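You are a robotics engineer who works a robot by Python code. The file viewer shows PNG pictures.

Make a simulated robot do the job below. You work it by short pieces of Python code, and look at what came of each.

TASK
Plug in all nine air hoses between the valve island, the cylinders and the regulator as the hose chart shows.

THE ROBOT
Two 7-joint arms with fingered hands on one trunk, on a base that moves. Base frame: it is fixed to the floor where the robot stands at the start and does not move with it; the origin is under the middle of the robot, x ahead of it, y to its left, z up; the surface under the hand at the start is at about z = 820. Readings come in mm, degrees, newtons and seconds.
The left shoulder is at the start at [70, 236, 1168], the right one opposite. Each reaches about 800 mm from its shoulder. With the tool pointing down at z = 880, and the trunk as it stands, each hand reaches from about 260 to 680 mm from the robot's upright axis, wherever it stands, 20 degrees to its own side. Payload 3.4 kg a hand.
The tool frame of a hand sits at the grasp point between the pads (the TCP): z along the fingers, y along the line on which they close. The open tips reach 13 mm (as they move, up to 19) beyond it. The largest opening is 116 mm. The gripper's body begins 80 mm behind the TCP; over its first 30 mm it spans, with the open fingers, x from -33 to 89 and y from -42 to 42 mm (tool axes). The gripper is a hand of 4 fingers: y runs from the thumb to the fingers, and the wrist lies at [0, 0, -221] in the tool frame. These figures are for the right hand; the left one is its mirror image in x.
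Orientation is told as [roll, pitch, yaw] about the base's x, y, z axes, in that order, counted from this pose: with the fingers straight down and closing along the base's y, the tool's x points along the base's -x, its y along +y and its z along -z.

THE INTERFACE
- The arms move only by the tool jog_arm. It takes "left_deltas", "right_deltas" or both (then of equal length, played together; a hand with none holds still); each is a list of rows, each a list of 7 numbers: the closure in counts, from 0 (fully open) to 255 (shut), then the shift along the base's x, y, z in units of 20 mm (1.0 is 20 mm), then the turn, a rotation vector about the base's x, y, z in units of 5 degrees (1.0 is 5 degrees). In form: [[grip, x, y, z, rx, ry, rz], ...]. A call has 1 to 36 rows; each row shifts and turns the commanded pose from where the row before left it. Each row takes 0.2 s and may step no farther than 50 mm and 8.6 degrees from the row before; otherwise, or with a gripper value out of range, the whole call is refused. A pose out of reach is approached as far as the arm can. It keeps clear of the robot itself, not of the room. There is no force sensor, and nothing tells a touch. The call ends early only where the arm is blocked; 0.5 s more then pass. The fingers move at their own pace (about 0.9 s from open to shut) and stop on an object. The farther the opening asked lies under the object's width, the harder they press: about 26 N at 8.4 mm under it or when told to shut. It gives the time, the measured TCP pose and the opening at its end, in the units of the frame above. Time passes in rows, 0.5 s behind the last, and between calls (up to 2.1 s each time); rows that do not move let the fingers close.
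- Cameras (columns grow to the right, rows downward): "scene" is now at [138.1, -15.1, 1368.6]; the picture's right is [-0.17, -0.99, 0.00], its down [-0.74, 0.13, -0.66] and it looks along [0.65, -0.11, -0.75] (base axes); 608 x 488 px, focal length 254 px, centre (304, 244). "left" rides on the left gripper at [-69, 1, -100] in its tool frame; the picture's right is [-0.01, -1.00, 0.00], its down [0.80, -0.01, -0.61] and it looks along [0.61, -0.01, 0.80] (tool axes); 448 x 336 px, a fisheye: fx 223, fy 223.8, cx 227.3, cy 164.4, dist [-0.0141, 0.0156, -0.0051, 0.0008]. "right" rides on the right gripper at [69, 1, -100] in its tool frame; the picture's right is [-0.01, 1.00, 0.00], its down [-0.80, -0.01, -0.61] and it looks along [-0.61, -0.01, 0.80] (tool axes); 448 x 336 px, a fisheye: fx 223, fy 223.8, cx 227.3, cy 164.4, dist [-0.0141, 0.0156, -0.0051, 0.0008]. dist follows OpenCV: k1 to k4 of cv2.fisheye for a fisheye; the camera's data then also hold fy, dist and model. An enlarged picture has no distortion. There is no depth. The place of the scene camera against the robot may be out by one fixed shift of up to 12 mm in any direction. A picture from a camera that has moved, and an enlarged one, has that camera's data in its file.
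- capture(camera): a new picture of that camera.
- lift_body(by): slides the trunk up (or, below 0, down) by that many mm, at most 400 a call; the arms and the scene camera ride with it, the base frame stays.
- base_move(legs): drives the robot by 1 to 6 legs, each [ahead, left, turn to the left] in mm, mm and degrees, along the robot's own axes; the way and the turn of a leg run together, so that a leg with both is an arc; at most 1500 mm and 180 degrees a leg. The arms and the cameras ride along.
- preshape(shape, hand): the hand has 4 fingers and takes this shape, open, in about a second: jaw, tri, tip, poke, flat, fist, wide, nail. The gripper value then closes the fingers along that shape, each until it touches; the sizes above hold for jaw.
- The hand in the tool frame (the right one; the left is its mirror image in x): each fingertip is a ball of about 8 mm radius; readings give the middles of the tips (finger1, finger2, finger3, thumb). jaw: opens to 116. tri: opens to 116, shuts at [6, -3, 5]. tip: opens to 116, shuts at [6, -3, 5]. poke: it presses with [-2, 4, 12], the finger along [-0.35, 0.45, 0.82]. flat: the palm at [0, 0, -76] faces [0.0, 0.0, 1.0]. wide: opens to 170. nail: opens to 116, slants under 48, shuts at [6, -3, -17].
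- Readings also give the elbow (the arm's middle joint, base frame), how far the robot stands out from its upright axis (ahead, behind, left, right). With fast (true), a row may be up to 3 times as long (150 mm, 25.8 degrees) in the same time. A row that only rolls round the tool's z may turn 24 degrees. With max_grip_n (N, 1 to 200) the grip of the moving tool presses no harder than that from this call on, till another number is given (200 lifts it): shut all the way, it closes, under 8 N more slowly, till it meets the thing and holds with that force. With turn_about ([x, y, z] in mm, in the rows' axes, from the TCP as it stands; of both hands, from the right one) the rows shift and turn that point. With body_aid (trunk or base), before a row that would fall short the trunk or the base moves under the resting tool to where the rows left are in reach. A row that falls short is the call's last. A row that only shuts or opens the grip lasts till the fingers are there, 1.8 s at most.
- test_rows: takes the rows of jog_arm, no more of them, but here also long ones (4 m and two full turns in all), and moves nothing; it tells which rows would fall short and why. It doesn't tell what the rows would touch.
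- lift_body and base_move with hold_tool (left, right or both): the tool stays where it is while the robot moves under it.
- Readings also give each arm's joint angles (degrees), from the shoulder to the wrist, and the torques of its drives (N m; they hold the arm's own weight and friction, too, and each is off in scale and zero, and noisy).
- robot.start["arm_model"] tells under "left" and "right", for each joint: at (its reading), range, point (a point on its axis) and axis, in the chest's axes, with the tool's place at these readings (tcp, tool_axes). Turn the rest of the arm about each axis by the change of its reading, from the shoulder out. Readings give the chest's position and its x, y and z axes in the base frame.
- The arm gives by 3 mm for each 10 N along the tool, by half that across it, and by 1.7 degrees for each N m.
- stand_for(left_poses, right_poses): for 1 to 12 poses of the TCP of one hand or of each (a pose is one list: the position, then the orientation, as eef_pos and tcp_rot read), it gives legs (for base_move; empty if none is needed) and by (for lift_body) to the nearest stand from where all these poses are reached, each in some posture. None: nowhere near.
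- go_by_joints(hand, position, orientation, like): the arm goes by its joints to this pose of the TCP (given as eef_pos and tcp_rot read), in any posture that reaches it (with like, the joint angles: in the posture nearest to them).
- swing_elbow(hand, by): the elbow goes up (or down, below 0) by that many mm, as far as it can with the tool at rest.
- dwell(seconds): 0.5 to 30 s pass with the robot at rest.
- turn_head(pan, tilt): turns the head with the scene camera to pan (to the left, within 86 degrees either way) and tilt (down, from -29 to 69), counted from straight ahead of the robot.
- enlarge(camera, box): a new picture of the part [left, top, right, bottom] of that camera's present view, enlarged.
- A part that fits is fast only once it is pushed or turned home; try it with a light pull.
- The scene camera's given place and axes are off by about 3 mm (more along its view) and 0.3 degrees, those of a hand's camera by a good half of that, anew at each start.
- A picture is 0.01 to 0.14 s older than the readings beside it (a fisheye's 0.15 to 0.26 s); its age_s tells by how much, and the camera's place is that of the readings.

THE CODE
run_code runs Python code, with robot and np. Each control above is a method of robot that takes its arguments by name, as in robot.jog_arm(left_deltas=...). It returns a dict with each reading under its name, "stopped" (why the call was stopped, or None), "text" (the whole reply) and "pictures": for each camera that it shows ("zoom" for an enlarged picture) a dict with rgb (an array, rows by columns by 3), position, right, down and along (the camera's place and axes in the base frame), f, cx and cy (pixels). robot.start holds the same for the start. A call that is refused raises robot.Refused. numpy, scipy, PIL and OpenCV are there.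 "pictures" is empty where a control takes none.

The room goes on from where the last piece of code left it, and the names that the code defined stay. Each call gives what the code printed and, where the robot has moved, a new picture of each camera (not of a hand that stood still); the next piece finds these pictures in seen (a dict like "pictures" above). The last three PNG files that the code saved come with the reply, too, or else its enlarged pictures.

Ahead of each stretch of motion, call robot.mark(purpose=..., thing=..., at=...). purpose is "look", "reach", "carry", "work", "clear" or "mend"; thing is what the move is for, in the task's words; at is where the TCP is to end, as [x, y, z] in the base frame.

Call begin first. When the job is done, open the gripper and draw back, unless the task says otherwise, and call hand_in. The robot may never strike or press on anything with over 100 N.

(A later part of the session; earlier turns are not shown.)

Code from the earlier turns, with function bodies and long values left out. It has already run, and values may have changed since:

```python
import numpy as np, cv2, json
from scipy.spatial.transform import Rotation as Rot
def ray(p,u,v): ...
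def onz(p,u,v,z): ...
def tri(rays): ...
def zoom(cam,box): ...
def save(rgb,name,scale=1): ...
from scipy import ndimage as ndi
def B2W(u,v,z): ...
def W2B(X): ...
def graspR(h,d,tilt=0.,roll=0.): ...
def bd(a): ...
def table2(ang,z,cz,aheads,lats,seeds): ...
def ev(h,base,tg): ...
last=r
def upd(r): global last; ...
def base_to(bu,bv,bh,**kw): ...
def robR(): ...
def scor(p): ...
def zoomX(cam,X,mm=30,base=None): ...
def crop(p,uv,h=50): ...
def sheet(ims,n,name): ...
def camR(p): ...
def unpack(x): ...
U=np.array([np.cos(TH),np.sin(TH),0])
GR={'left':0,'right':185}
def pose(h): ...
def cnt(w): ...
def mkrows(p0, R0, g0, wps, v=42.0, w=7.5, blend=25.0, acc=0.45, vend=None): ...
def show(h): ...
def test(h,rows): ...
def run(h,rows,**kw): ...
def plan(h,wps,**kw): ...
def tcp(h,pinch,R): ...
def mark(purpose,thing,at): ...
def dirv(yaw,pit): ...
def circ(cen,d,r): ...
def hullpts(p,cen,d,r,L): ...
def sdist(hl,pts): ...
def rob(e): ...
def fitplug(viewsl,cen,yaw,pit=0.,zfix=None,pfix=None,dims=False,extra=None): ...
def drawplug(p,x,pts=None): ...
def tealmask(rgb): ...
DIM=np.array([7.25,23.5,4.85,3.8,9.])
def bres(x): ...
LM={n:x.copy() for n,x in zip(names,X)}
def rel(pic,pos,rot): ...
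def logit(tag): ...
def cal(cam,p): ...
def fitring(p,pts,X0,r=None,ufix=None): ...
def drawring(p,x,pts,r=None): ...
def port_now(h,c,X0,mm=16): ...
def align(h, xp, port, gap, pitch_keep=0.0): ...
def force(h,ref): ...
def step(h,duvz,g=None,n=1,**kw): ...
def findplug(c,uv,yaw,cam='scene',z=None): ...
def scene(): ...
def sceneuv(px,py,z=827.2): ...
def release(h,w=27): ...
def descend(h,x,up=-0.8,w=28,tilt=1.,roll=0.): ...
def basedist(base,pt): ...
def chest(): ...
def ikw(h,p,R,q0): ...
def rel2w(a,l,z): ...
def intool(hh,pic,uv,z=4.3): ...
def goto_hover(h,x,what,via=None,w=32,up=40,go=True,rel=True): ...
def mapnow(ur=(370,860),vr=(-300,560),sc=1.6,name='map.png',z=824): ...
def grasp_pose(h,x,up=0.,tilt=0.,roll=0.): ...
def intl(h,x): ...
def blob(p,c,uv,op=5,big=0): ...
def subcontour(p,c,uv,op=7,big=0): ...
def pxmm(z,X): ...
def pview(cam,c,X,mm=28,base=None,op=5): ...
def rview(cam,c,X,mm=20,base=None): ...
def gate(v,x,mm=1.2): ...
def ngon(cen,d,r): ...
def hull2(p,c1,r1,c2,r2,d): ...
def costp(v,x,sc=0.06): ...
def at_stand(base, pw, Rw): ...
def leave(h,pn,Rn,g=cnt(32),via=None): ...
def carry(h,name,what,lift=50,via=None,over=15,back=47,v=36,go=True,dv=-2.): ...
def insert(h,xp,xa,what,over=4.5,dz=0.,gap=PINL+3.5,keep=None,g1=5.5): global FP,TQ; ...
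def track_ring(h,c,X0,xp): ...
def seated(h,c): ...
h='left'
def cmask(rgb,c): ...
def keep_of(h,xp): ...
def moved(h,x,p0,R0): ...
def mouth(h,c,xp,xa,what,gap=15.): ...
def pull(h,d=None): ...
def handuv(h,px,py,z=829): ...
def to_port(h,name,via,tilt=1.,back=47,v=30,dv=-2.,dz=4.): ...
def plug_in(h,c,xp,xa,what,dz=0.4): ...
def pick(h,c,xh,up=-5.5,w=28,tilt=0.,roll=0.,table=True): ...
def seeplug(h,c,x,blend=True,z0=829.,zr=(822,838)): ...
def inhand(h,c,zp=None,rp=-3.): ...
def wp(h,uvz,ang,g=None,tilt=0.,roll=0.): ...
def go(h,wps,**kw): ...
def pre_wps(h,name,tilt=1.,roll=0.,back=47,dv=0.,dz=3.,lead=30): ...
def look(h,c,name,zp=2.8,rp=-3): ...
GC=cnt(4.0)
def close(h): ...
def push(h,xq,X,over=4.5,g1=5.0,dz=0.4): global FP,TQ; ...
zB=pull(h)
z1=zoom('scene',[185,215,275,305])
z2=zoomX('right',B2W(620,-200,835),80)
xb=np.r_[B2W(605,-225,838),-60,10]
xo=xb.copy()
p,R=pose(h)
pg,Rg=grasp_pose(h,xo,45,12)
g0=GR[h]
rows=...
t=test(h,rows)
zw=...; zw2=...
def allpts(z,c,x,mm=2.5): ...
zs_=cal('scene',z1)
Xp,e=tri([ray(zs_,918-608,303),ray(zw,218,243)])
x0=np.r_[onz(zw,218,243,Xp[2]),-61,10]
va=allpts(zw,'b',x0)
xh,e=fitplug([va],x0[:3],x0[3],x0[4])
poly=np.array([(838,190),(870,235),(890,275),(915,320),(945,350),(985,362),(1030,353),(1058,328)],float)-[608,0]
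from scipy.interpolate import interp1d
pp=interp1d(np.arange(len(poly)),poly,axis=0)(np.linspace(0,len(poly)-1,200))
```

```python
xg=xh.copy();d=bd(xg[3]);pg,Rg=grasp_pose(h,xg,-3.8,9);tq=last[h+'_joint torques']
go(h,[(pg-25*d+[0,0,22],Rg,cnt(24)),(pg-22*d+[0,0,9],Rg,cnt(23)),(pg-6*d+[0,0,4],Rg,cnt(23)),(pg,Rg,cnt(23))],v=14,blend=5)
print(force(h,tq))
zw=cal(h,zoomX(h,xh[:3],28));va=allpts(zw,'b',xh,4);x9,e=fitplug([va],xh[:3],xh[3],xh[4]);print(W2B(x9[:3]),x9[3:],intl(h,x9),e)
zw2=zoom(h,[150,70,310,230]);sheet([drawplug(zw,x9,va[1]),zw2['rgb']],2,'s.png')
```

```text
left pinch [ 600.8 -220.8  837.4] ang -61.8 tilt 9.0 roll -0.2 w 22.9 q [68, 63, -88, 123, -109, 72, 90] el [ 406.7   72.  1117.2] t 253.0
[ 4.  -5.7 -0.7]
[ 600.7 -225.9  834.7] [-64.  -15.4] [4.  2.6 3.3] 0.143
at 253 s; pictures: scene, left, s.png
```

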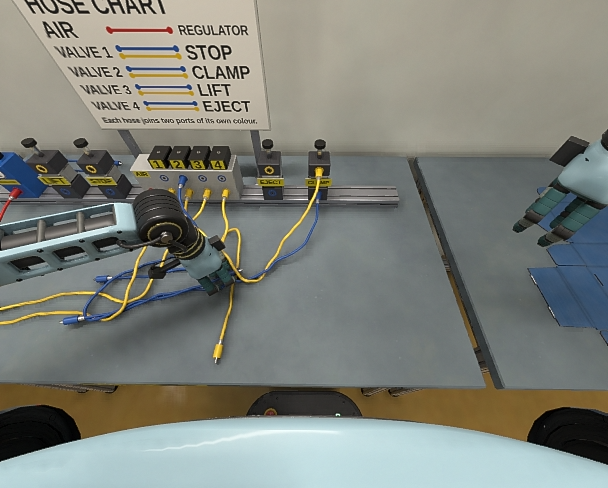

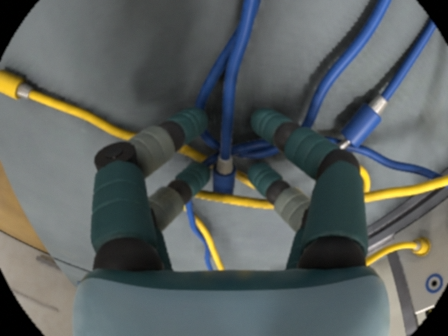

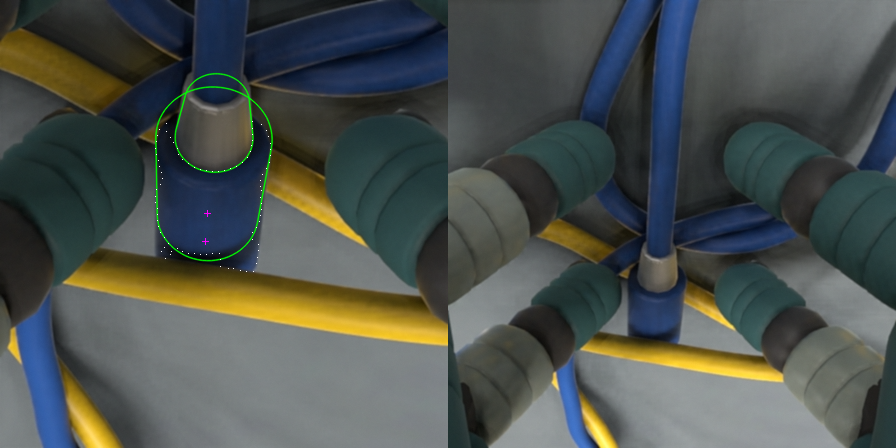

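```python
pts=va[1];ym=ndi.binary_dilation(cmask(zw['rgb'],'y'),iterations=16);keep_=~ym[np.clip(pts[:,1].astype(int),0,447),np.clip(pts[:,0].astype(int),0,447)]
for pf in(0,5):
    x9,e=fitplug([(zw,pts[keep_])],xh[:3],xh[3],pf,pfix=pf);print(W2B(x9[:3]),x9[3:],intl(h,x9),e)
sheet([drawplug(zw,x9,pts[keep_])],2,'s.png')
```

```text
[ 603.4 -231.2  833.8] [-63.8   0. ] [9.8 2.7 5.2] 0.084
[ 604.1 -232.6  833.8] [-63.9   5. ] [11.3  2.7  5.5] 0.074
at 253 s; pictures: s.png
```

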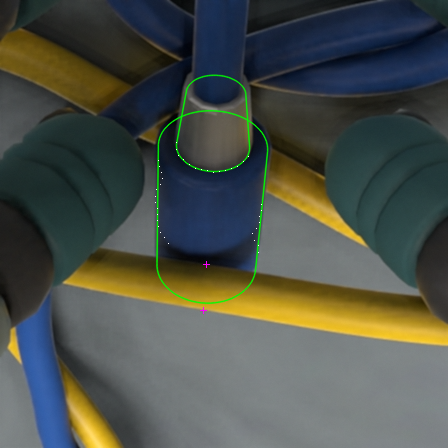

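```python
row=zw['rgb'][140:152].astype(float).mean(0);chb=row[:,2]-(row[:,0]+row[:,1])/2
print(np.round(chb[148:166]).tolist(),np.round(chb[262:280]).tolist())
o,dd=ray(zw,214,139);Xr=o+dd*(zw['f']*14.5/115.5)/(dd@zw['along']);xm=np.r_[Xr+11.75*dirv(-63,2),-63,2];print(W2B(xm[:3]),intl(h,xm))
sheet([drawplug(zw,xm)],2,'s.png')
```

```text
[-7.0, -8.0, -9.0, -11.0, -13.0, -14.0, -11.0, -5.0, 4.0, 11.0, 15.0, 16.0, 17.0, 16.0, 15.0, 14.0, 14.0, 13.0] [20.0, 20.0, 21.0, 22.0, 22.0, 21.0, 18.0, 11.0, 2.0, -9.0, -17.0, -22.0, -23.0, -22.0, -22.0, -22.0, -22.0, -22.0]
[ 601.5 -226.9  837.8] [5.8 2.3 0.5]
at 253 s; pictures: s.png
```

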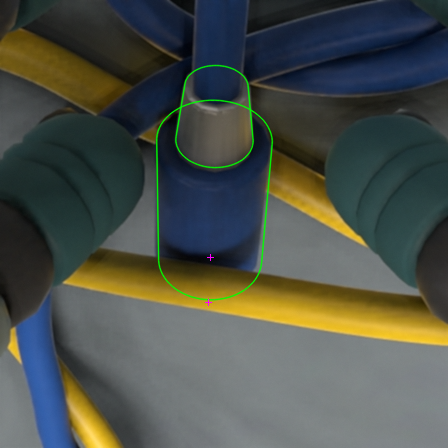

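```python
p,R=pose(h);step(h,W2B(1.5*R[:,0]+1.5*R[:,1]+3*R[:,2]));close(h);zA=zoom(h,[160,70,300,210])
p,R=pose(h);mark('carry','blue hose, first plug to EJECT',tcp(h,LM['EJECTb']-16*U,graspR(h,U,6)))
go(h,[(p-32*d+[0,0,4],R,GC)],v=14)
x9,v9=inhand(h,'b',rp=-5);zB=zoom(h,[150,70,310,230])
sheet([zA['rgb'],drawplug(v9[0],x9,v9[1]),zB['rgb']],3,'s.png')
```

```text
left pinch [ 599.  -222.4  836.3] ang -61.8 tilt 8.7 roll -0.1 w 22.9 q [68, 63, -88, 123, -109, 72, 90] el [ 409.    71.8 1114.4] t 253.6
left pinch [ 597.7 -225.3  838. ] ang -61.9 tilt 9.1 roll -0.0 w 8.3 q [67, 63, -88, 123, -109, 72, 90] el [ 410.1   73.  1113.7] t 255.7
left pinch [ 585.7 -197.3  838.1] ang -61.5 tilt 9.2 roll -0.3 w 8.3 q [66, 70, -88, 127, -109, 70, 87] el [ 379.    89.  1125.2] t 257.2
plug [ 586.6 -203.6  839. ] yaw/pit [-61.2  -2.3] in tool [6.1 2.1 0. ] rel pitch -11.5 yaw -0.2 fit 0.049
at 257 s; pictures: scene, left, s.png
```

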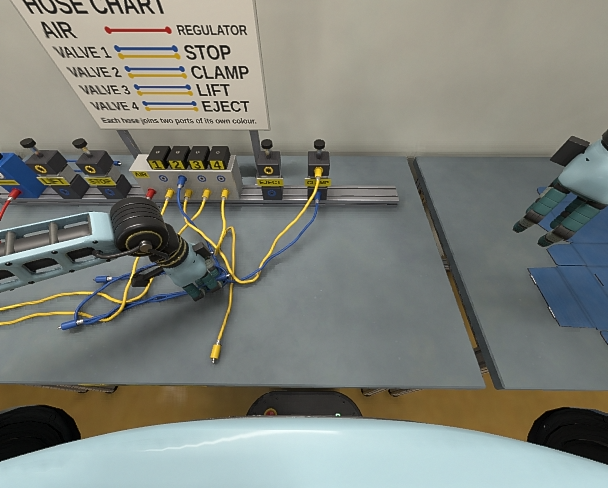

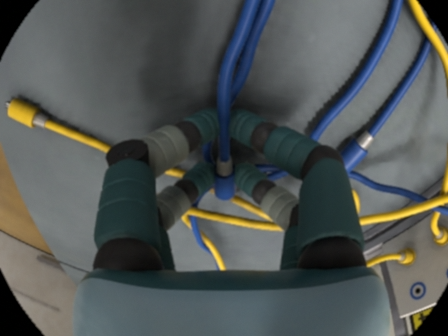

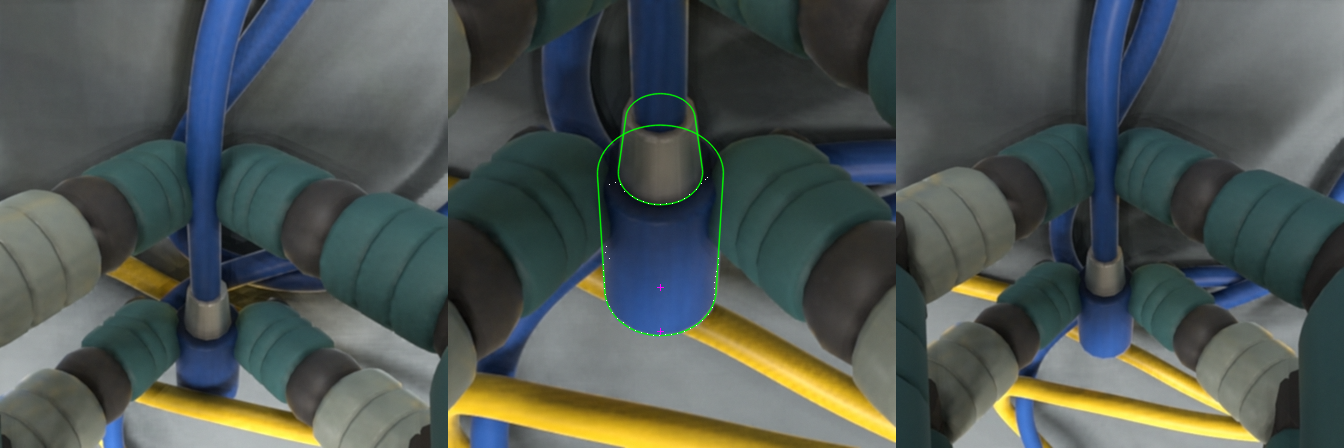

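```python
tq=last[h+'_joint torques']
go(h,[wp(h,(581,-190,872),-62,tilt=14),wp(h,(598,-213,906),-60,tilt=18),wp(h,(690,-290,905),-48,tilt=16,roll=-8),wp(h,(745,-318,886),-22,tilt=12,roll=-14),wp(h,W2B(LM['EJECTb'])+[-47,0,4],0,tilt=11,roll=-14)],v=22,w=6)
xp,xa=look(h,'b','EJECTb',3.0,-11)
```

```text
left pinch [ 773.3 -307.1  877.9] ang 2.1 tilt 10.3 roll 14.2 w 8.3 q [74, 33, -82, 87, -103, 70, 143] el [ 503.5  -32.3 1108. ] t 261.5
plug [ 779.1 -309.1  878.2] yaw/pit [-0.7 -3.3] in tool [5.7 1.9 1.3] rel pitch -13.9 yaw -0.6 fit 0.034
  blended [ 780.1 -309.3  877.5] [-0.6 -2.9] [6.6 1.9 2.2]
port [ 818.4 -304.4  877.6] fit 0.05
   off map [-3.2  2.3  4.2]
at 262 s; pictures: scene, left, s.png
```

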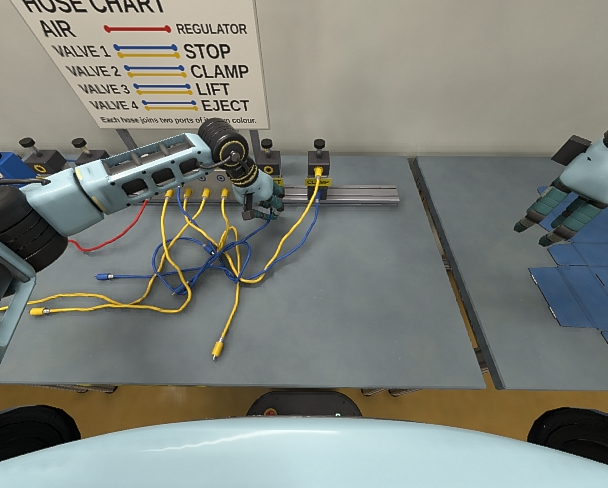

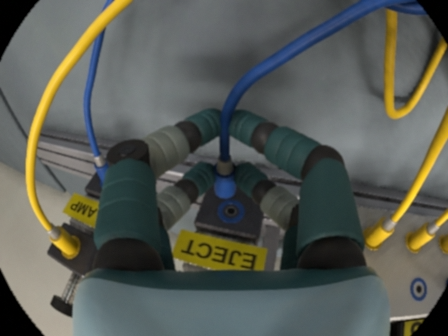

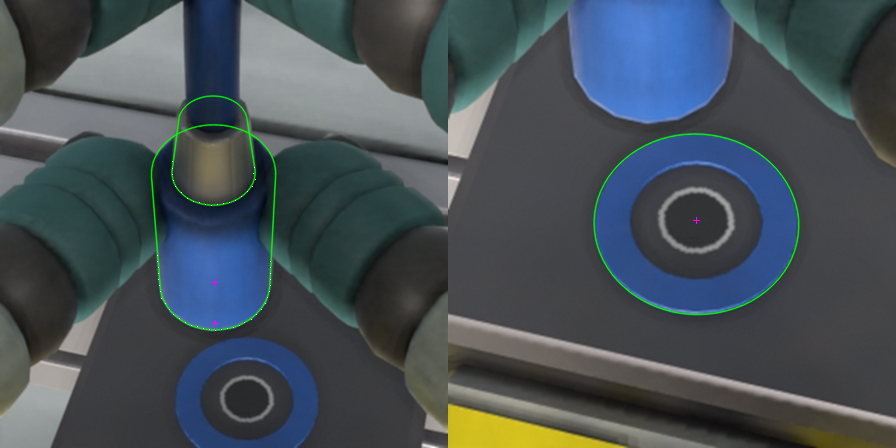

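```python
ok=plug_in(h,'b',xp,xa,'blue hose into EJECT',dz=1.0)
```

```text
left pinch [ 786.  -301.6  877.2] ang 2.9 tilt 13.4 roll 14.0 w 8.3 q [74, 34, -82, 87, -106, 68, 144] el [ 502.9  -26.2 1106.8] t 262.6
ring [ 819.  -305.7  877.7] fit 0.022 165
front minus ring [-14.3   2.2  -0.5] [0.2 0.2]
left pinch [ 791.9 -304.7  879.9] ang 3.0 tilt 13.1 roll 13.9 w 8.3 q [74, 32, -82, 84, -105, 68, 142] el [ 504.8  -35.3 1108. ] t 263.8
corr [14.3 -2.2  1.5] entry force [ 6.7 -1.9 -0.8]
left pinch [ 798.7 -303.8  879.2] ang 2.8 tilt 13.1 roll 13.9 w 8.3 q [74, 31, -82, 81, -104, 68, 141] el [ 510.5  -38.9 1104.9] t 265.1
force [17.4 -3.1 -2.5]
at 265 s; pictures: scene, left, s.png
```

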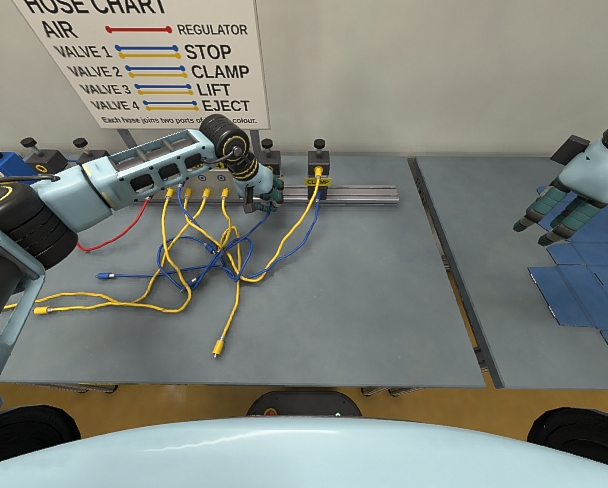

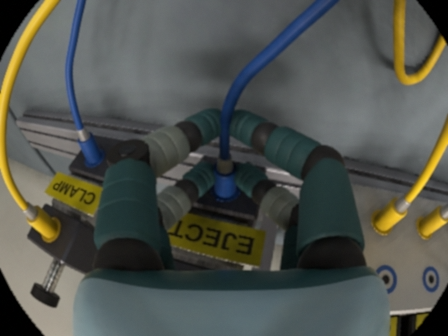

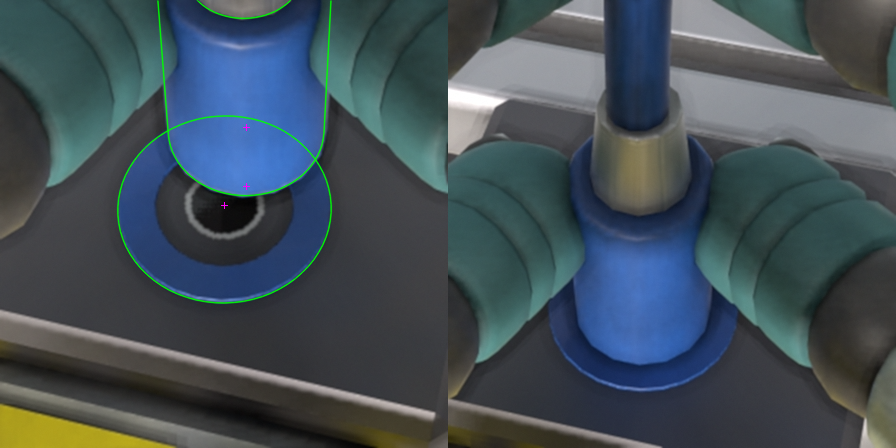

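```python
zB=pull(h)
z1=zoom('scene',[145,215,265,311])
sheet([zB['rgb'],z1['rgb']],3,'s.png')
z2=zoom('scene',[150,225,230,300]);z3=zoom('scene',[195,220,275,295]);sheet([z2['rgb'],z3['rgb']],2,'k.png')
_=mapnow(ur=(400,840),vr=(-400,260),sc=2.1)
```

```text
left pinch [ 796.8 -303.4  878.8] ang 3.1 tilt 13.3 roll 13.9 w 8.2 q [74, 32, -82, 83, -105, 68, 142] el [ 504.6  -36.  1105.4] t 265.8
pulled 8.0 force [-3.1 -0.3 -0.2]
at 266 s; pictures: scene, s.png, k.png, map.png
```

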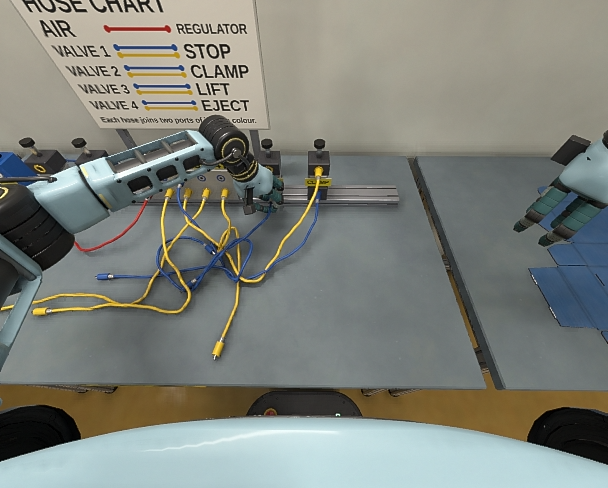

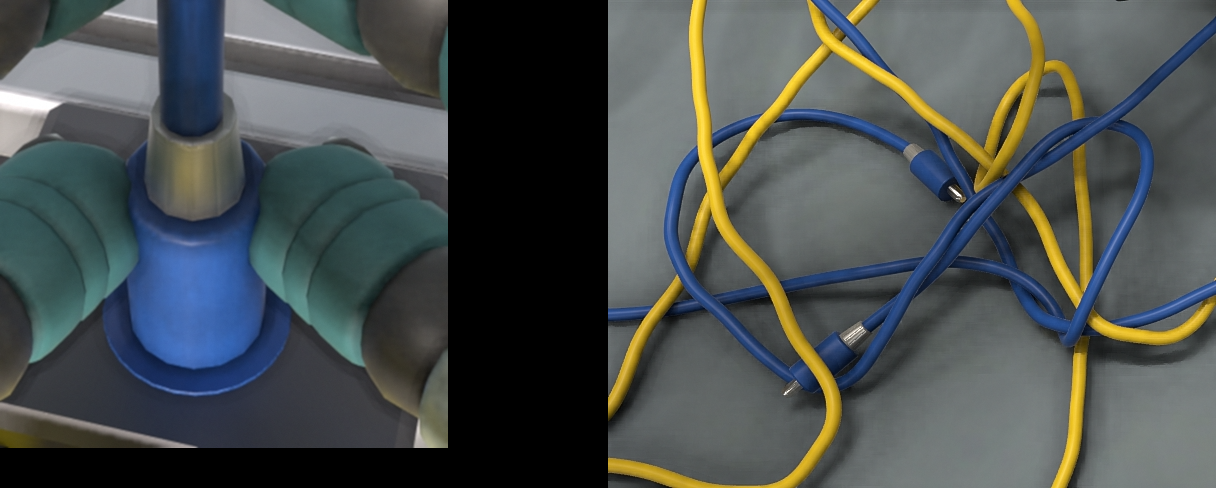

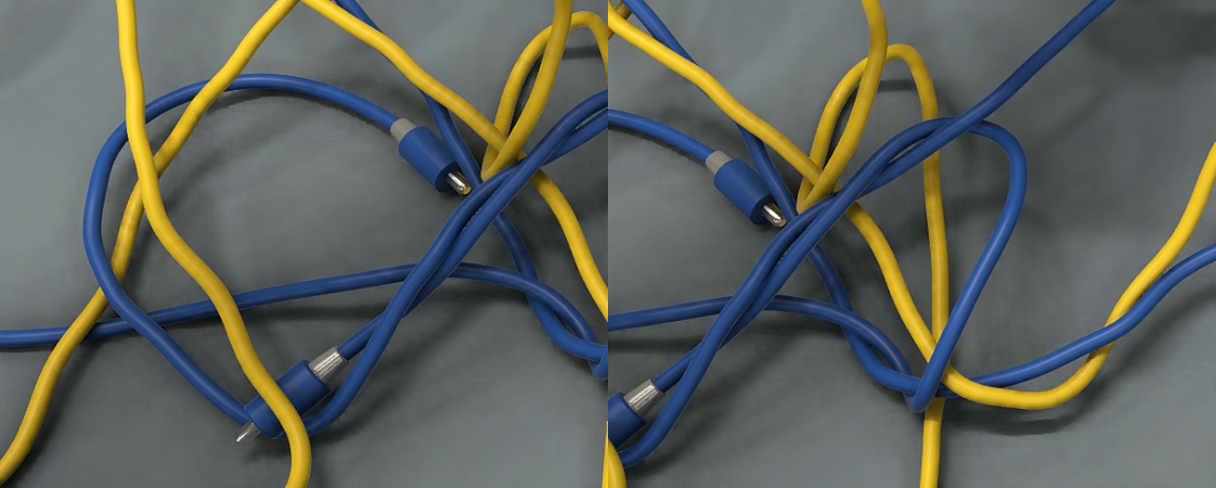

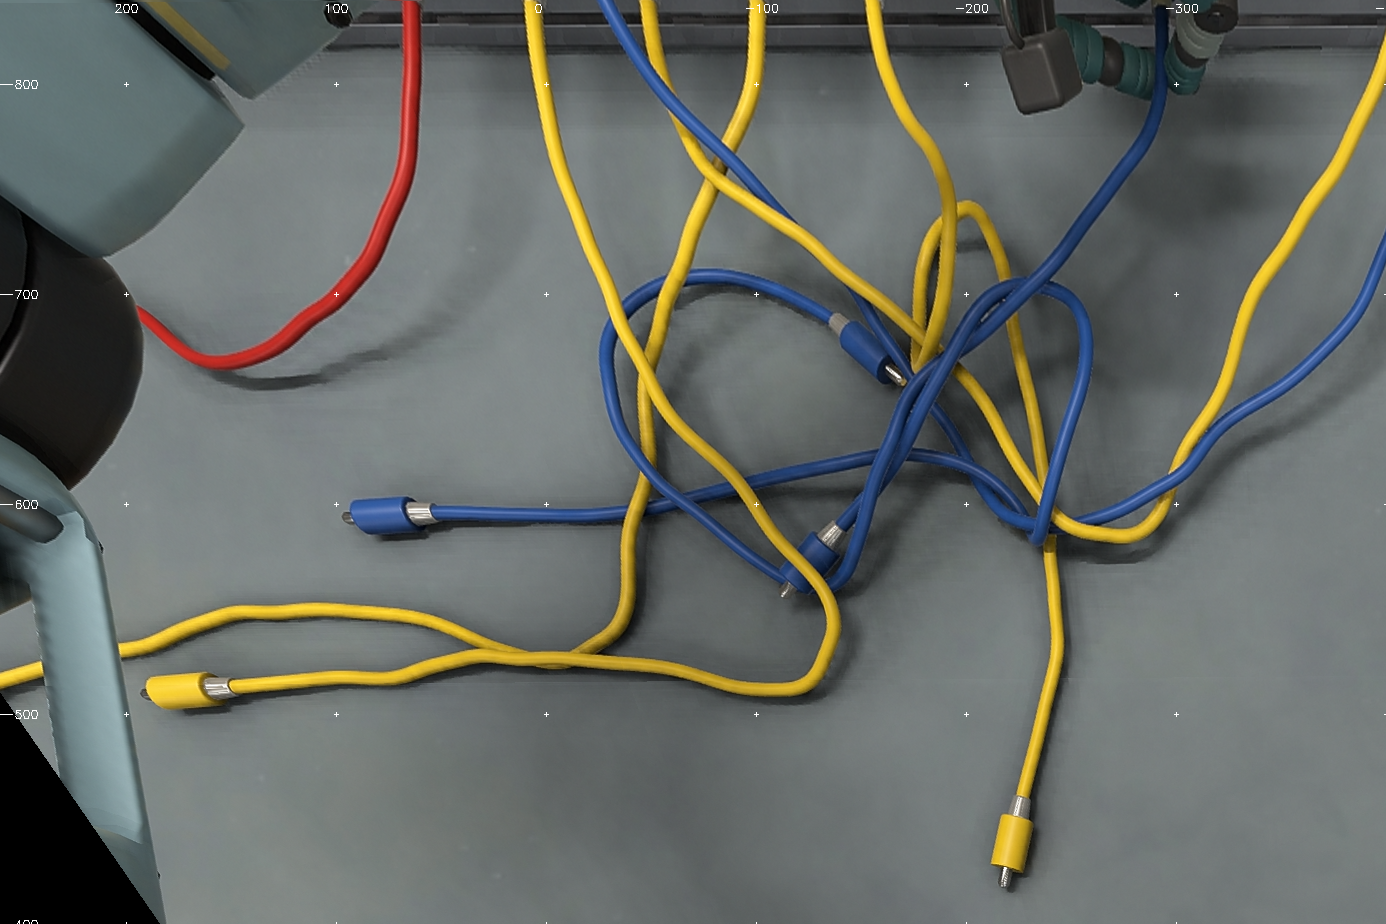

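```python
print(pose('left'))
```

```text
(array([ 671.1, -495.6,  879.1]), array([[ 1. , -0.3,  0.2],
       [-0.2, -0.9, -0.3],
       [ 0.2,  0.2, -0.9]]))
at 266 s; pictures: none, as the robot has not moved
```

```python
im=mapnow((370,860),(-560,200),1.6)
s0=scene();save(s0['rgb'],'sc.png')
print(last['text'][-1800:])
```

```text
t: 265.8
left_eef_pos: [671.1, -495.6, 879.1]
left_tcp_rot: [14.3, 13.3, 168.0]
left_width: 8.2
left_shape: jaw
left_fingertips: [[-19.0, 8.7, 3.4], [18.9, 14.2, 5.1], [19.7, -10.5, 4.3], [-18.3, -6.5, 3.1]]
left_joint angles: [74.3, 31.9, -82.1, 82.9, -105.2, 68.3, 141.9]
left_joint torques: [11.76, 0.01, 2.91, 2.23, 0.4, -0.75, -0.04]
left_elbow: [477.7, -166.5, 1105.4]
right_eef_pos: [361.3, -890.0, 1042.2]
right_tcp_rot: [0.3, 0.2, 27.4]
right_width: 31.9
right_shape: jaw
right_fingertips: [[19.0, 24.6, 4.5], [-18.3, 23.7, 5.0], [-18.8, -23.9, 5.2], [17.9, -24.7, 3.9]]
right_joint angles: [78.7, 84.8, -60.8, 117.3, -82.3, 106.6, 81.0]
right_joint torques: [7.13, 1.98, 6.18, -0.78, 0.11, 0.06, 0.0]
right_elbow: [76.0, -952.7, 1170.3]
left joints allow a turn about the tool's z of: [310.0, -30.0]
trunk travel left (down, up): [-678.0, 262.0]
robot x, y, heading: [88.6, -431.8, -15.1]
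stands out: [609.0, 263.0, 425.0, 572.0]
chest position: [92.8, -432.5, 1170.0]
chest axes: [[0.9658, -0.2594, -0.0027], [0.2594, 0.9658, 0.0004], [0.0025, -0.0011, 1.0]]
head pan, tilt: [0.0, 55.0]
at 266 s; pictures: map.png, sc.png
```

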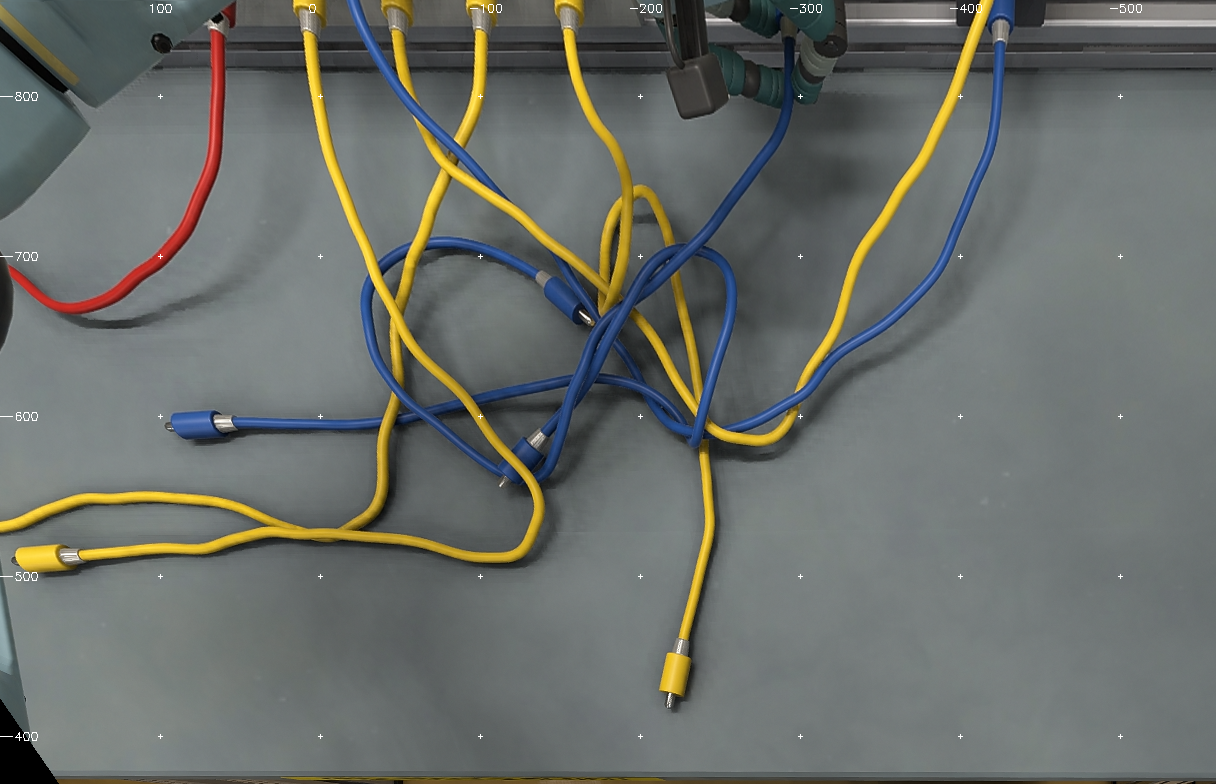

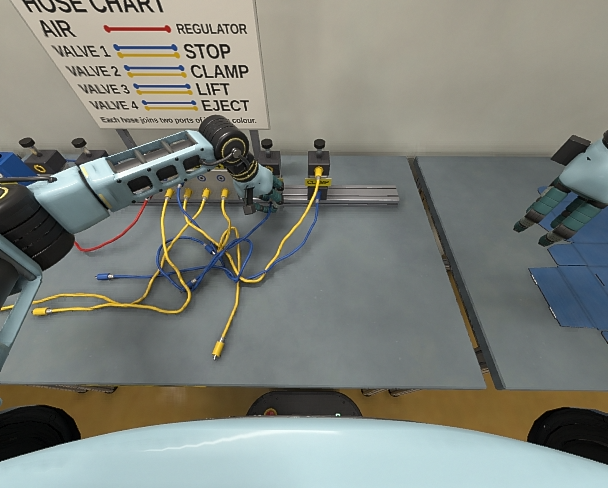

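```python
z=zoom('scene',[170,210,272,292]);save(z['rgb'],'k1.png');print(z['rgb'].shape)
z=zoom('scene',[140,225,242,307]);save(z['rgb'],'k2.png')
p=robot.capture(camera='left')['pictures']['left'];save(p['rgb'],'l.png')
```

```text
(488, 608, 3)
at 266 s; pictures: k1.png, k2.png, l.png
```

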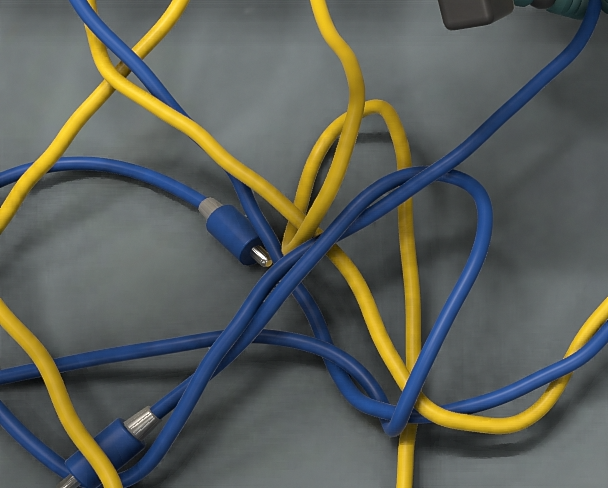

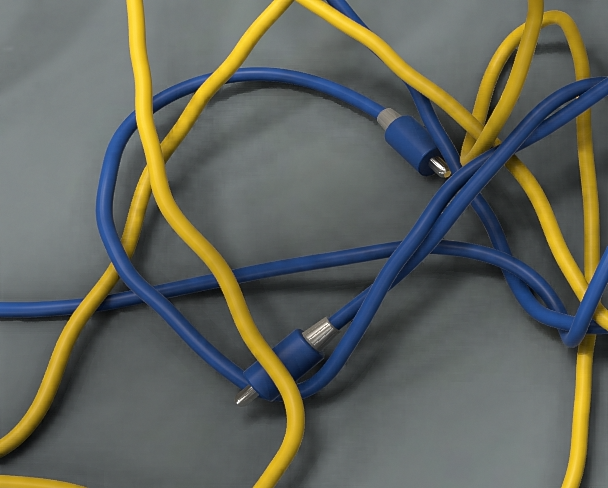

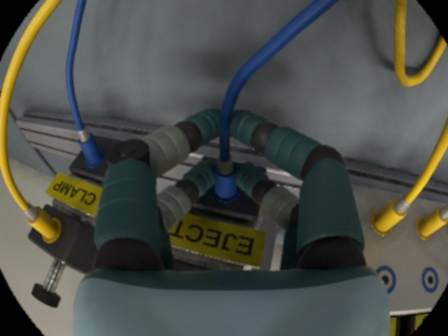

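```python
import linecache
ks=[k for k in linecache.cache if k.startswith('<')]
print(len(ks),ks[-5:])
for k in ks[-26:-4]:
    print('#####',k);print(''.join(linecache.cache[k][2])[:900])
```

```text
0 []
at 266 s; pictures: none, as the robot has not moved
```

```python
print(leave.__code__.co_filename, pick.__code__.co_filename)
x,v=findplug('y',(437,-222),175);xY3=x
sheet([drawplug(v[0],x,v[1])],1,'s.png')
```

```text
code67 code96
found [ 438.1 -222.8  827.2] yaw 167.7 fit 0.086
at 266 s; pictures: s.png
```

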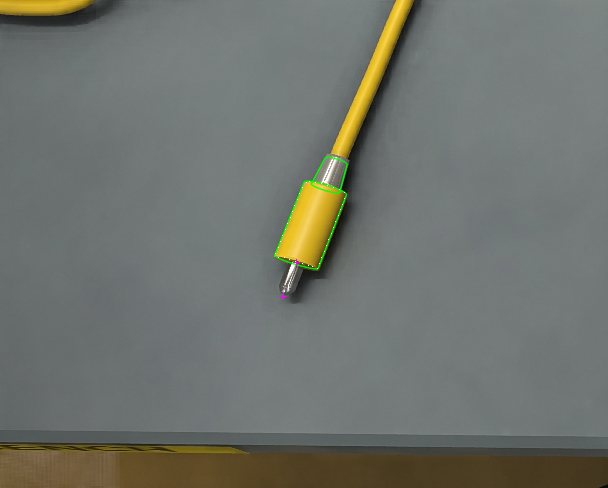

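```python
xy=xY3.copy();xy[3]-=360
p,R=pose(h);pg,Rg=grasp_pose(h,xy,40);pl_,_=grasp_pose(h,xy,-7)
g0=GR[h];GR[h]=cnt(27)
wA=[(p-30*R[:,2]-10*U,R,cnt(27)),wp(h,(715,-275,945),-18,cnt(28),tilt=6,roll=-6),wp(h,(580,-230,940),-100,cnt(30)),(pg+[0,0,25],Rg,cnt(30)),(pg,Rg,cnt(30))]
rows=plan(h,wA);print(len(rows),test(h,plan(h,wA+[(pl_,Rg,cnt(30))]))[:600])
def tlong(h,wps):
    # long test rows through waypoints
    p,R=pose(h);rows=[]
    for q,Rq,g in wps:
        rows.append([float(g),*map(float,(q-p)/20),*map(float,np.degrees(Rot.from_matrix(Rq@R.T).as_rotvec())/5)]);p,R=q,Rq
    return robot.test_rows(**{h+'_deltas':rows})['text']
wC=[wp(h,(432,-240,850),-180,tilt=4),wp(h,(440,-320,865),-140,tilt=8),wp(h,(510,-410,885),-100,tilt=10),wp(h,(630,-400,940),-55,tilt=16),wp(h,(715,-335,955),-20,tilt=16,roll=-5)]+pre_wps(h,'EJECTy',13,-5,dv=0,lead=20)
print(tlong(h,wA+[(pl_,Rg,cnt(30))]+wC)[:900])
GR[h]=g0
```

```text
30 left hand would fall short: row 26, 27, 28 (row 26: joint 4 at its end (1 is at the shoulder); short by 7.0 mm and 4.0 degrees; another posture of the arm reaches the last pose; with body_aid the robot looks for a place from which the rows are in reach)
left fingertips at the last pose, as now bent (base frame): [[404.0, -342.0, 824.0], [373.0, -320.0, 822.0], [362.0, -341.0, 823.0], [397.0, -355.0, 825.0]]
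left hand would fall short: row 4, 5 (row 4: joint 4 at its end (1 is at the shoulder); short by 32.0 mm and 22.0 degrees; another posture of the arm reaches the last pose; with body_aid the robot looks for a place from which the rows are in reach)
left fingertips at the last pose, as now bent (base frame): [[628.0, -498.0, 945.0], [663.0, -512.0, 953.0], [669.0, -489.0, 951.0], [633.0, -484.0, 945.0]]
at 266 s; pictures: scene
```

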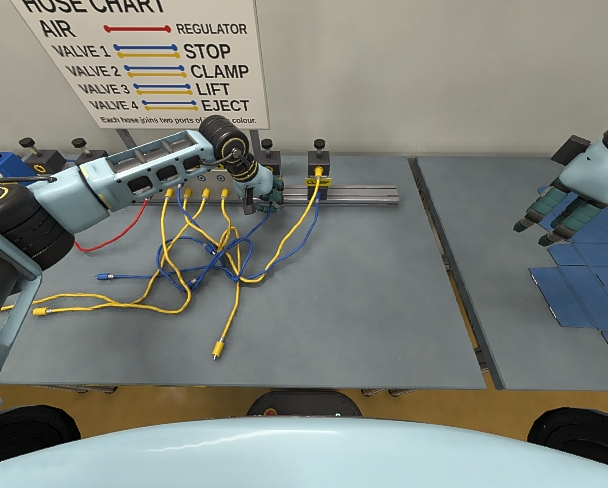

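```python
g0=GR[h];GR[h]=cnt(27)
for tl,up in((6,35),(10,35),(14,35)):
    pg,Rg=grasp_pose(h,xy,up,tl)
    pl_,Rl=grasp_pose(h,xy,-7,0);pm,Rm=grasp_pose(h,xy,10,0)
    wA=[(p-30*R[:,2]-10*U,R,cnt(27)),wp(h,(715,-275,945),-18,cnt(28),tilt=6,roll=-6),wp(h,(580,-225,925),-100,cnt(30),tilt=5),wp(h,(480,-222,882),-165,cnt(30),tilt=tl),(pg,Rg,cnt(30))]
    rows=plan(h,wA+[(pm,Rm,cnt(29)),(pl_,Rl,cnt(28))]);print(tl,len(rows),test(h,rows).split('\n')[0][:300])
wC=[wp(h,(432,-235,845),-185,tilt=5),wp(h,(440,-320,860),-140,tilt=8),wp(h,(510,-410,885),-100,tilt=10),wp(h,(630,-400,940),-55,tilt=16),wp(h,(715,-335,955),-20,tilt=16,roll=-5)]+pre_wps(h,'EJECTy',13,-5,dv=0,lead=20)
print(tlong(h,wA+[(pl_,Rl,cnt(30))]+wC).split('\n')[0][:400])
GR[h]=g0
```

```text
6 31 every row is in reach
10 31 every row is in reach
14 32 every row is in reach
every row is in reach
at 266 s; pictures: scene
```

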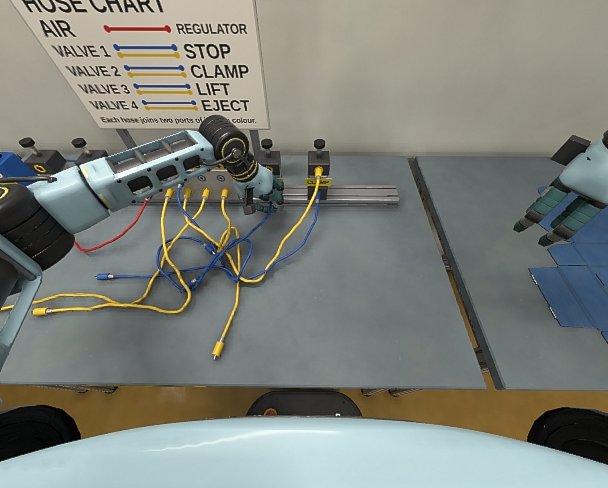

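```python
tl=7;pg,Rg=grasp_pose(h,xy,35,tl)
p,R=pose(h)
wA=[(p-30*R[:,2]-10*U,R,cnt(27)),wp(h,(715,-275,945),-18,cnt(28),tilt=6,roll=-6),wp(h,(580,-225,925),-100,cnt(30),tilt=5),wp(h,(480,-222,882),-165,cnt(30),tilt=tl),(pg,Rg,cnt(30))]
release(h);mark('reach','yellow hose for EJECT, second plug',pl_);go(h,wA)
xh,vh=seeplug(h,'y',xy)
sheet([drawplug(vh[0],xh,vh[1])],1,'s.png')
```

```text
left pinch [ 796.1 -304.8  880.4] ang 3.0 tilt 13.2 roll 13.9 w 29.3 q [74, 32, -82, 83, -105, 68, 142] el [ 508.5  -37.1 1106.3] t 266.9
left pinch [ 442.6 -223.4  863.1] ang 167.8 tilt 7.1 roll 0.2 w 30.7 q [74, 59, -95, 142, -104, 88, -19] el [ 424.8   62.9 1124. ] t 273.3
hand sees [ 441.2 -226.7  831.6] [-191.9   -0.2] fit 0.025
  blended [ 440.1 -226.5  830.3] [-191.9    0.7]
at 273 s; pictures: scene, left, s.png
```

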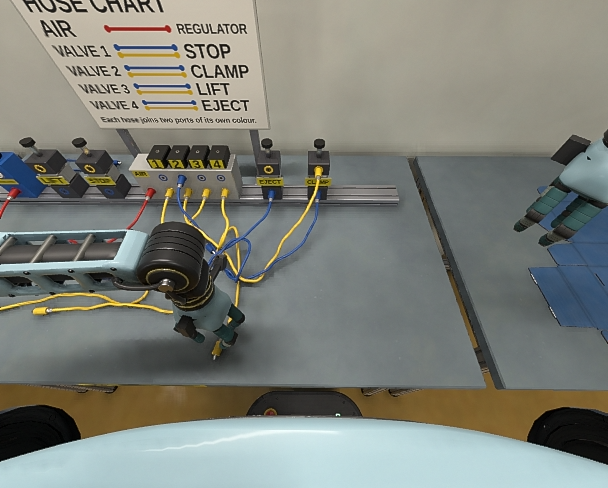

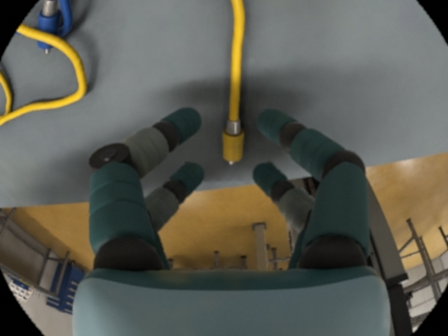

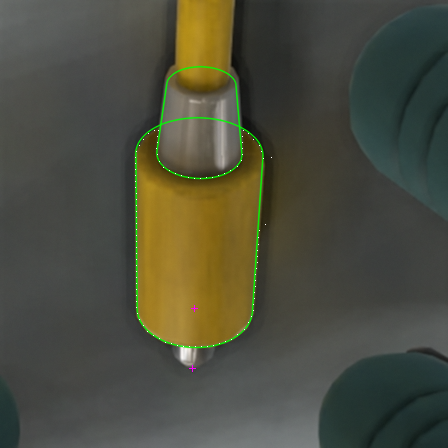

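```python
ok=pick(h,'y',xh);print(ok)
zw=zoom(h,[160,70,300,210]);save(zw['rgb'],'g.png')
```

```text
left pinch [ 443.5 -226.7  827.1] ang 167.8 tilt 0.1 roll -0.3 w 29.3 q [69, 60, -100, 144, -119, 82, -16] el [ 416.5   62.6 1108.1] t 274.8
contact [-0.3  0.1 -8.7]
plug [ 440.1 -224.9  828.7] yaw/pit [168.1   0. ] in tool [ 3.8  1.  -1.5] rel pitch -0.1 yaw -0.3 fit 0.038
left pinch [ 442.9 -226.2  827.7] ang 167.7 tilt 0.4 roll 0.1 w 13.0 q [69, 60, -100, 143, -118, 83, -16] el [ 416.5   62.6 1108.1] t 275.9
plug [ 437.6 -224.9  828.4] yaw/pit [168.2   1.7] in tool [ 5.4  0.1 -0.6] rel pitch 1.3 yaw -0.4 fit 0.069
True
at 276 s; pictures: scene, left, s.png, g.png
```

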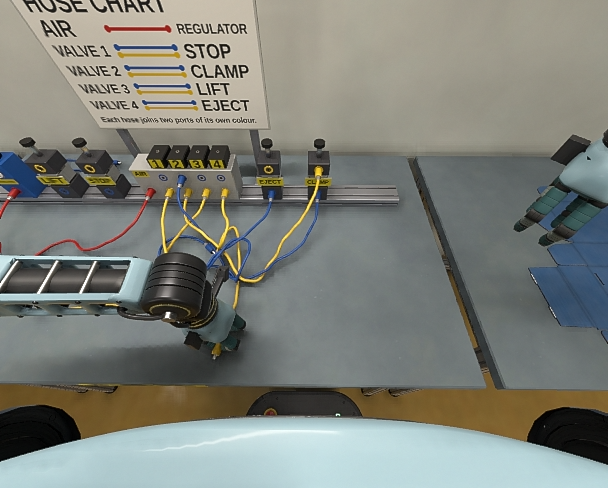

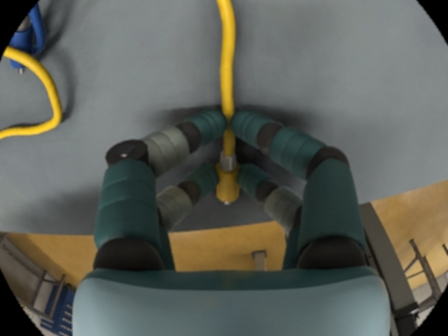

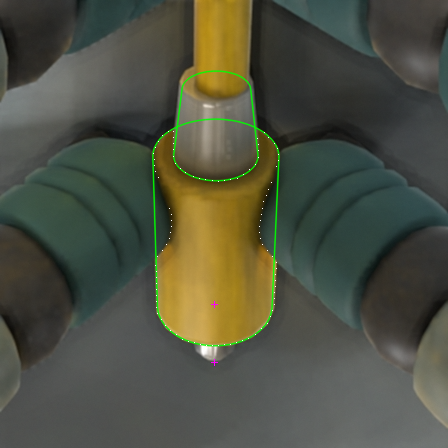

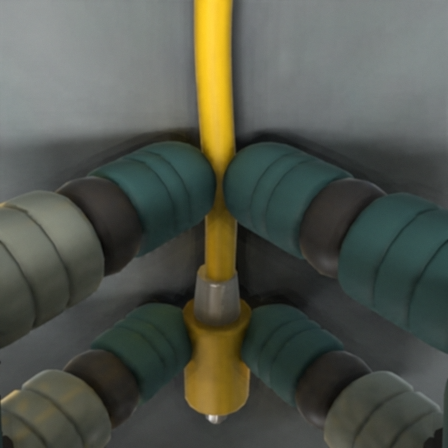

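```python
mark('carry','yellow hose, second plug to EJECT',tcp(h,LM['EJECTy']-16*U,graspR(h,U,4)))
go(h,[wp(h,(434,-240,840),-182,tilt=3),wp(h,(432,-330,846),-148,tilt=5),wp(h,(480,-428,852),-120,tilt=6),wp(h,(540,-478,862),-100,tilt=8)],v=26,w=6.5)
x9,v9=inhand(h,'y');zw=zoom(h,[160,70,300,210])
z1=zoom('scene',[180,200,300,296])
sheet([zw['rgb'],z1['rgb']],2,'s.png')
```

```text
left pinch [ 539.3 -479.7  859.4] ang -99.9 tilt 7.7 roll -0.1 w 12.5 q [62, 12, -82, 105, -114, 91, 79] el [ 510.9 -128.7 1047.9] t 279.8
plug [ 538.7 -483.1  860.9] yaw/pit [-99.4   6.1] in tool [ 3.6  0.  -1. ] rel pitch -1.6 yaw -0.4 fit 0.037
at 280 s; pictures: scene, left, s.png
```

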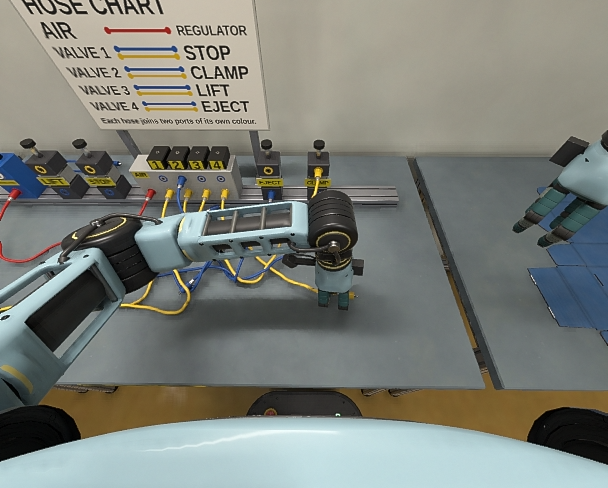

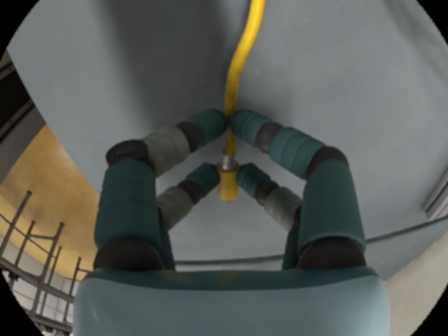

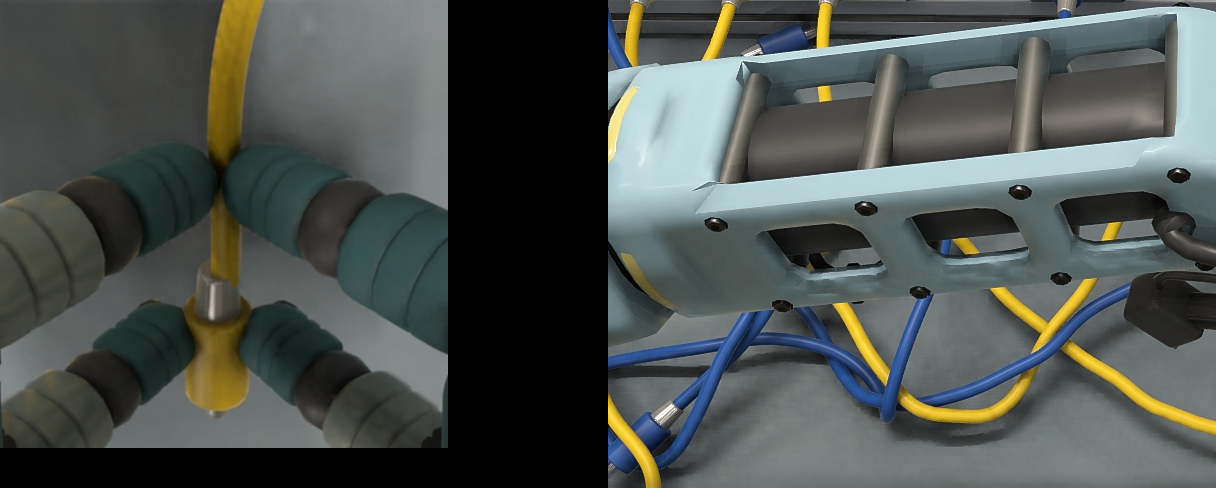

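```python
go(h,[wp(h,(605,-455,925),-75,tilt=14),wp(h,(685,-365,958),-35,tilt=14)]+pre_wps(h,'EJECTy',6,0,dv=0,lead=22),v=22,w=6)
xp,xa=look(h,'y','EJECTy',1.5,2)
```

```text
left pinch [ 774.8 -305.9  952.1] ang 0.1 tilt 6.3 roll -0.2 w 12.4 q [72, 19, -62, 78, -118, 103, 140] el [ 523.6  -93.5 1100.5] t 284.3
plug [ 779.9 -305.7  951.8] yaw/pit [0.5 5.1] in tool [ 5.1 -0.1  0.9] rel pitch -1.2 yaw -0.3 fit 0.057
  blended [ 780.3 -305.7  951.5] [0.5 5.3] [ 5.4 -0.1  1.2]
port [ 818.5 -305.2  952.7] fit 0.033
   off map [-3.2  1.4  4.2]
at 284 s; pictures: scene, left, s.png
```

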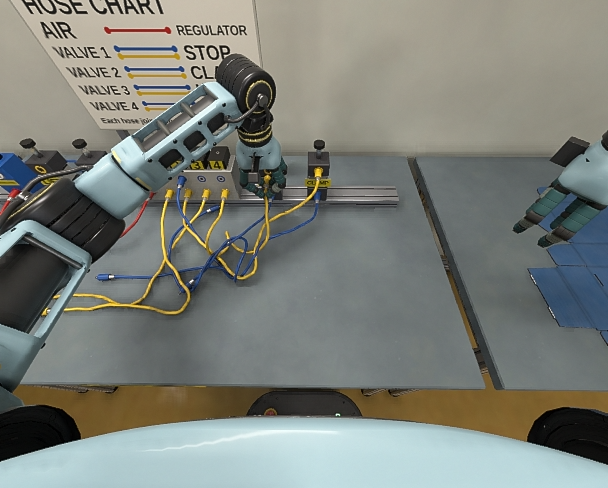

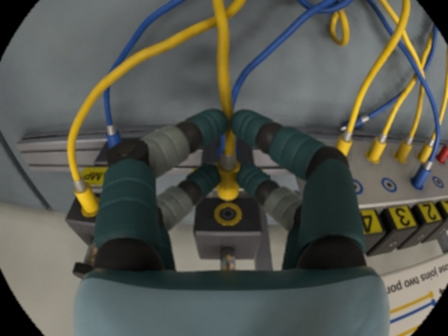

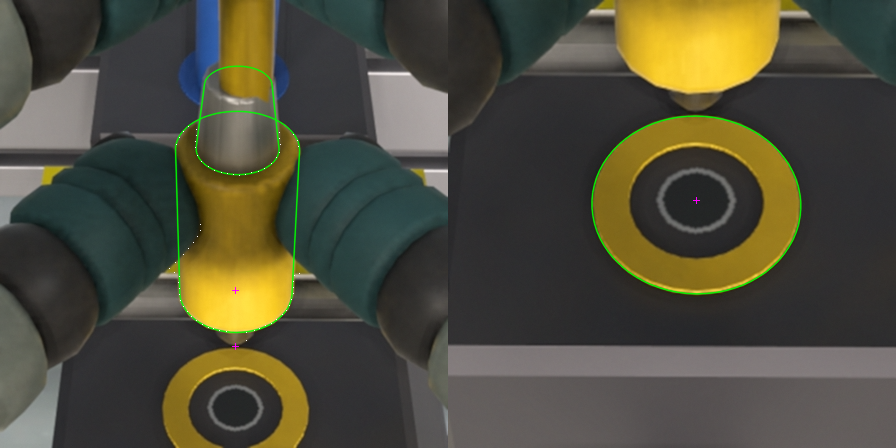

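```python
ok=plug_in(h,'y',xp,xa,'yellow hose into EJECT',dz=0.6)
```

```text
left pinch [ 786.6 -305.3  953.6] ang -0.5 tilt 0.6 roll -0.3 w 12.4 q [75, 14, -62, 66, -115, 105, 134] el [ 532.6 -117.9 1114. ] t 285.5
ring [ 817.9 -305.5  952. ] fit 0.029 165
front minus ring [-14.2   0.4   0.4] [-0.1 -0.4]
left pinch [ 793.6 -306.4  955.6] ang -0.5 tilt 0.6 roll -0.3 w 12.4 q [76, 12, -62, 62, -115, 104, 132] el [ 534.4 -124.  1119.2] t 286.5
corr [14.2 -0.3  0.3] entry force [ 6.1 -0.6 -1.2]
left pinch [ 800.5 -305.7  952.4] ang -0.8 tilt 0.4 roll -0.3 w 12.4 q [77, 11, -62, 58, -115, 103, 130] el [ 536.2 -132.9 1121.2] t 287.5
force [18.5 -1.1 -1.6]
at 287 s; pictures: scene, left, s.png
```

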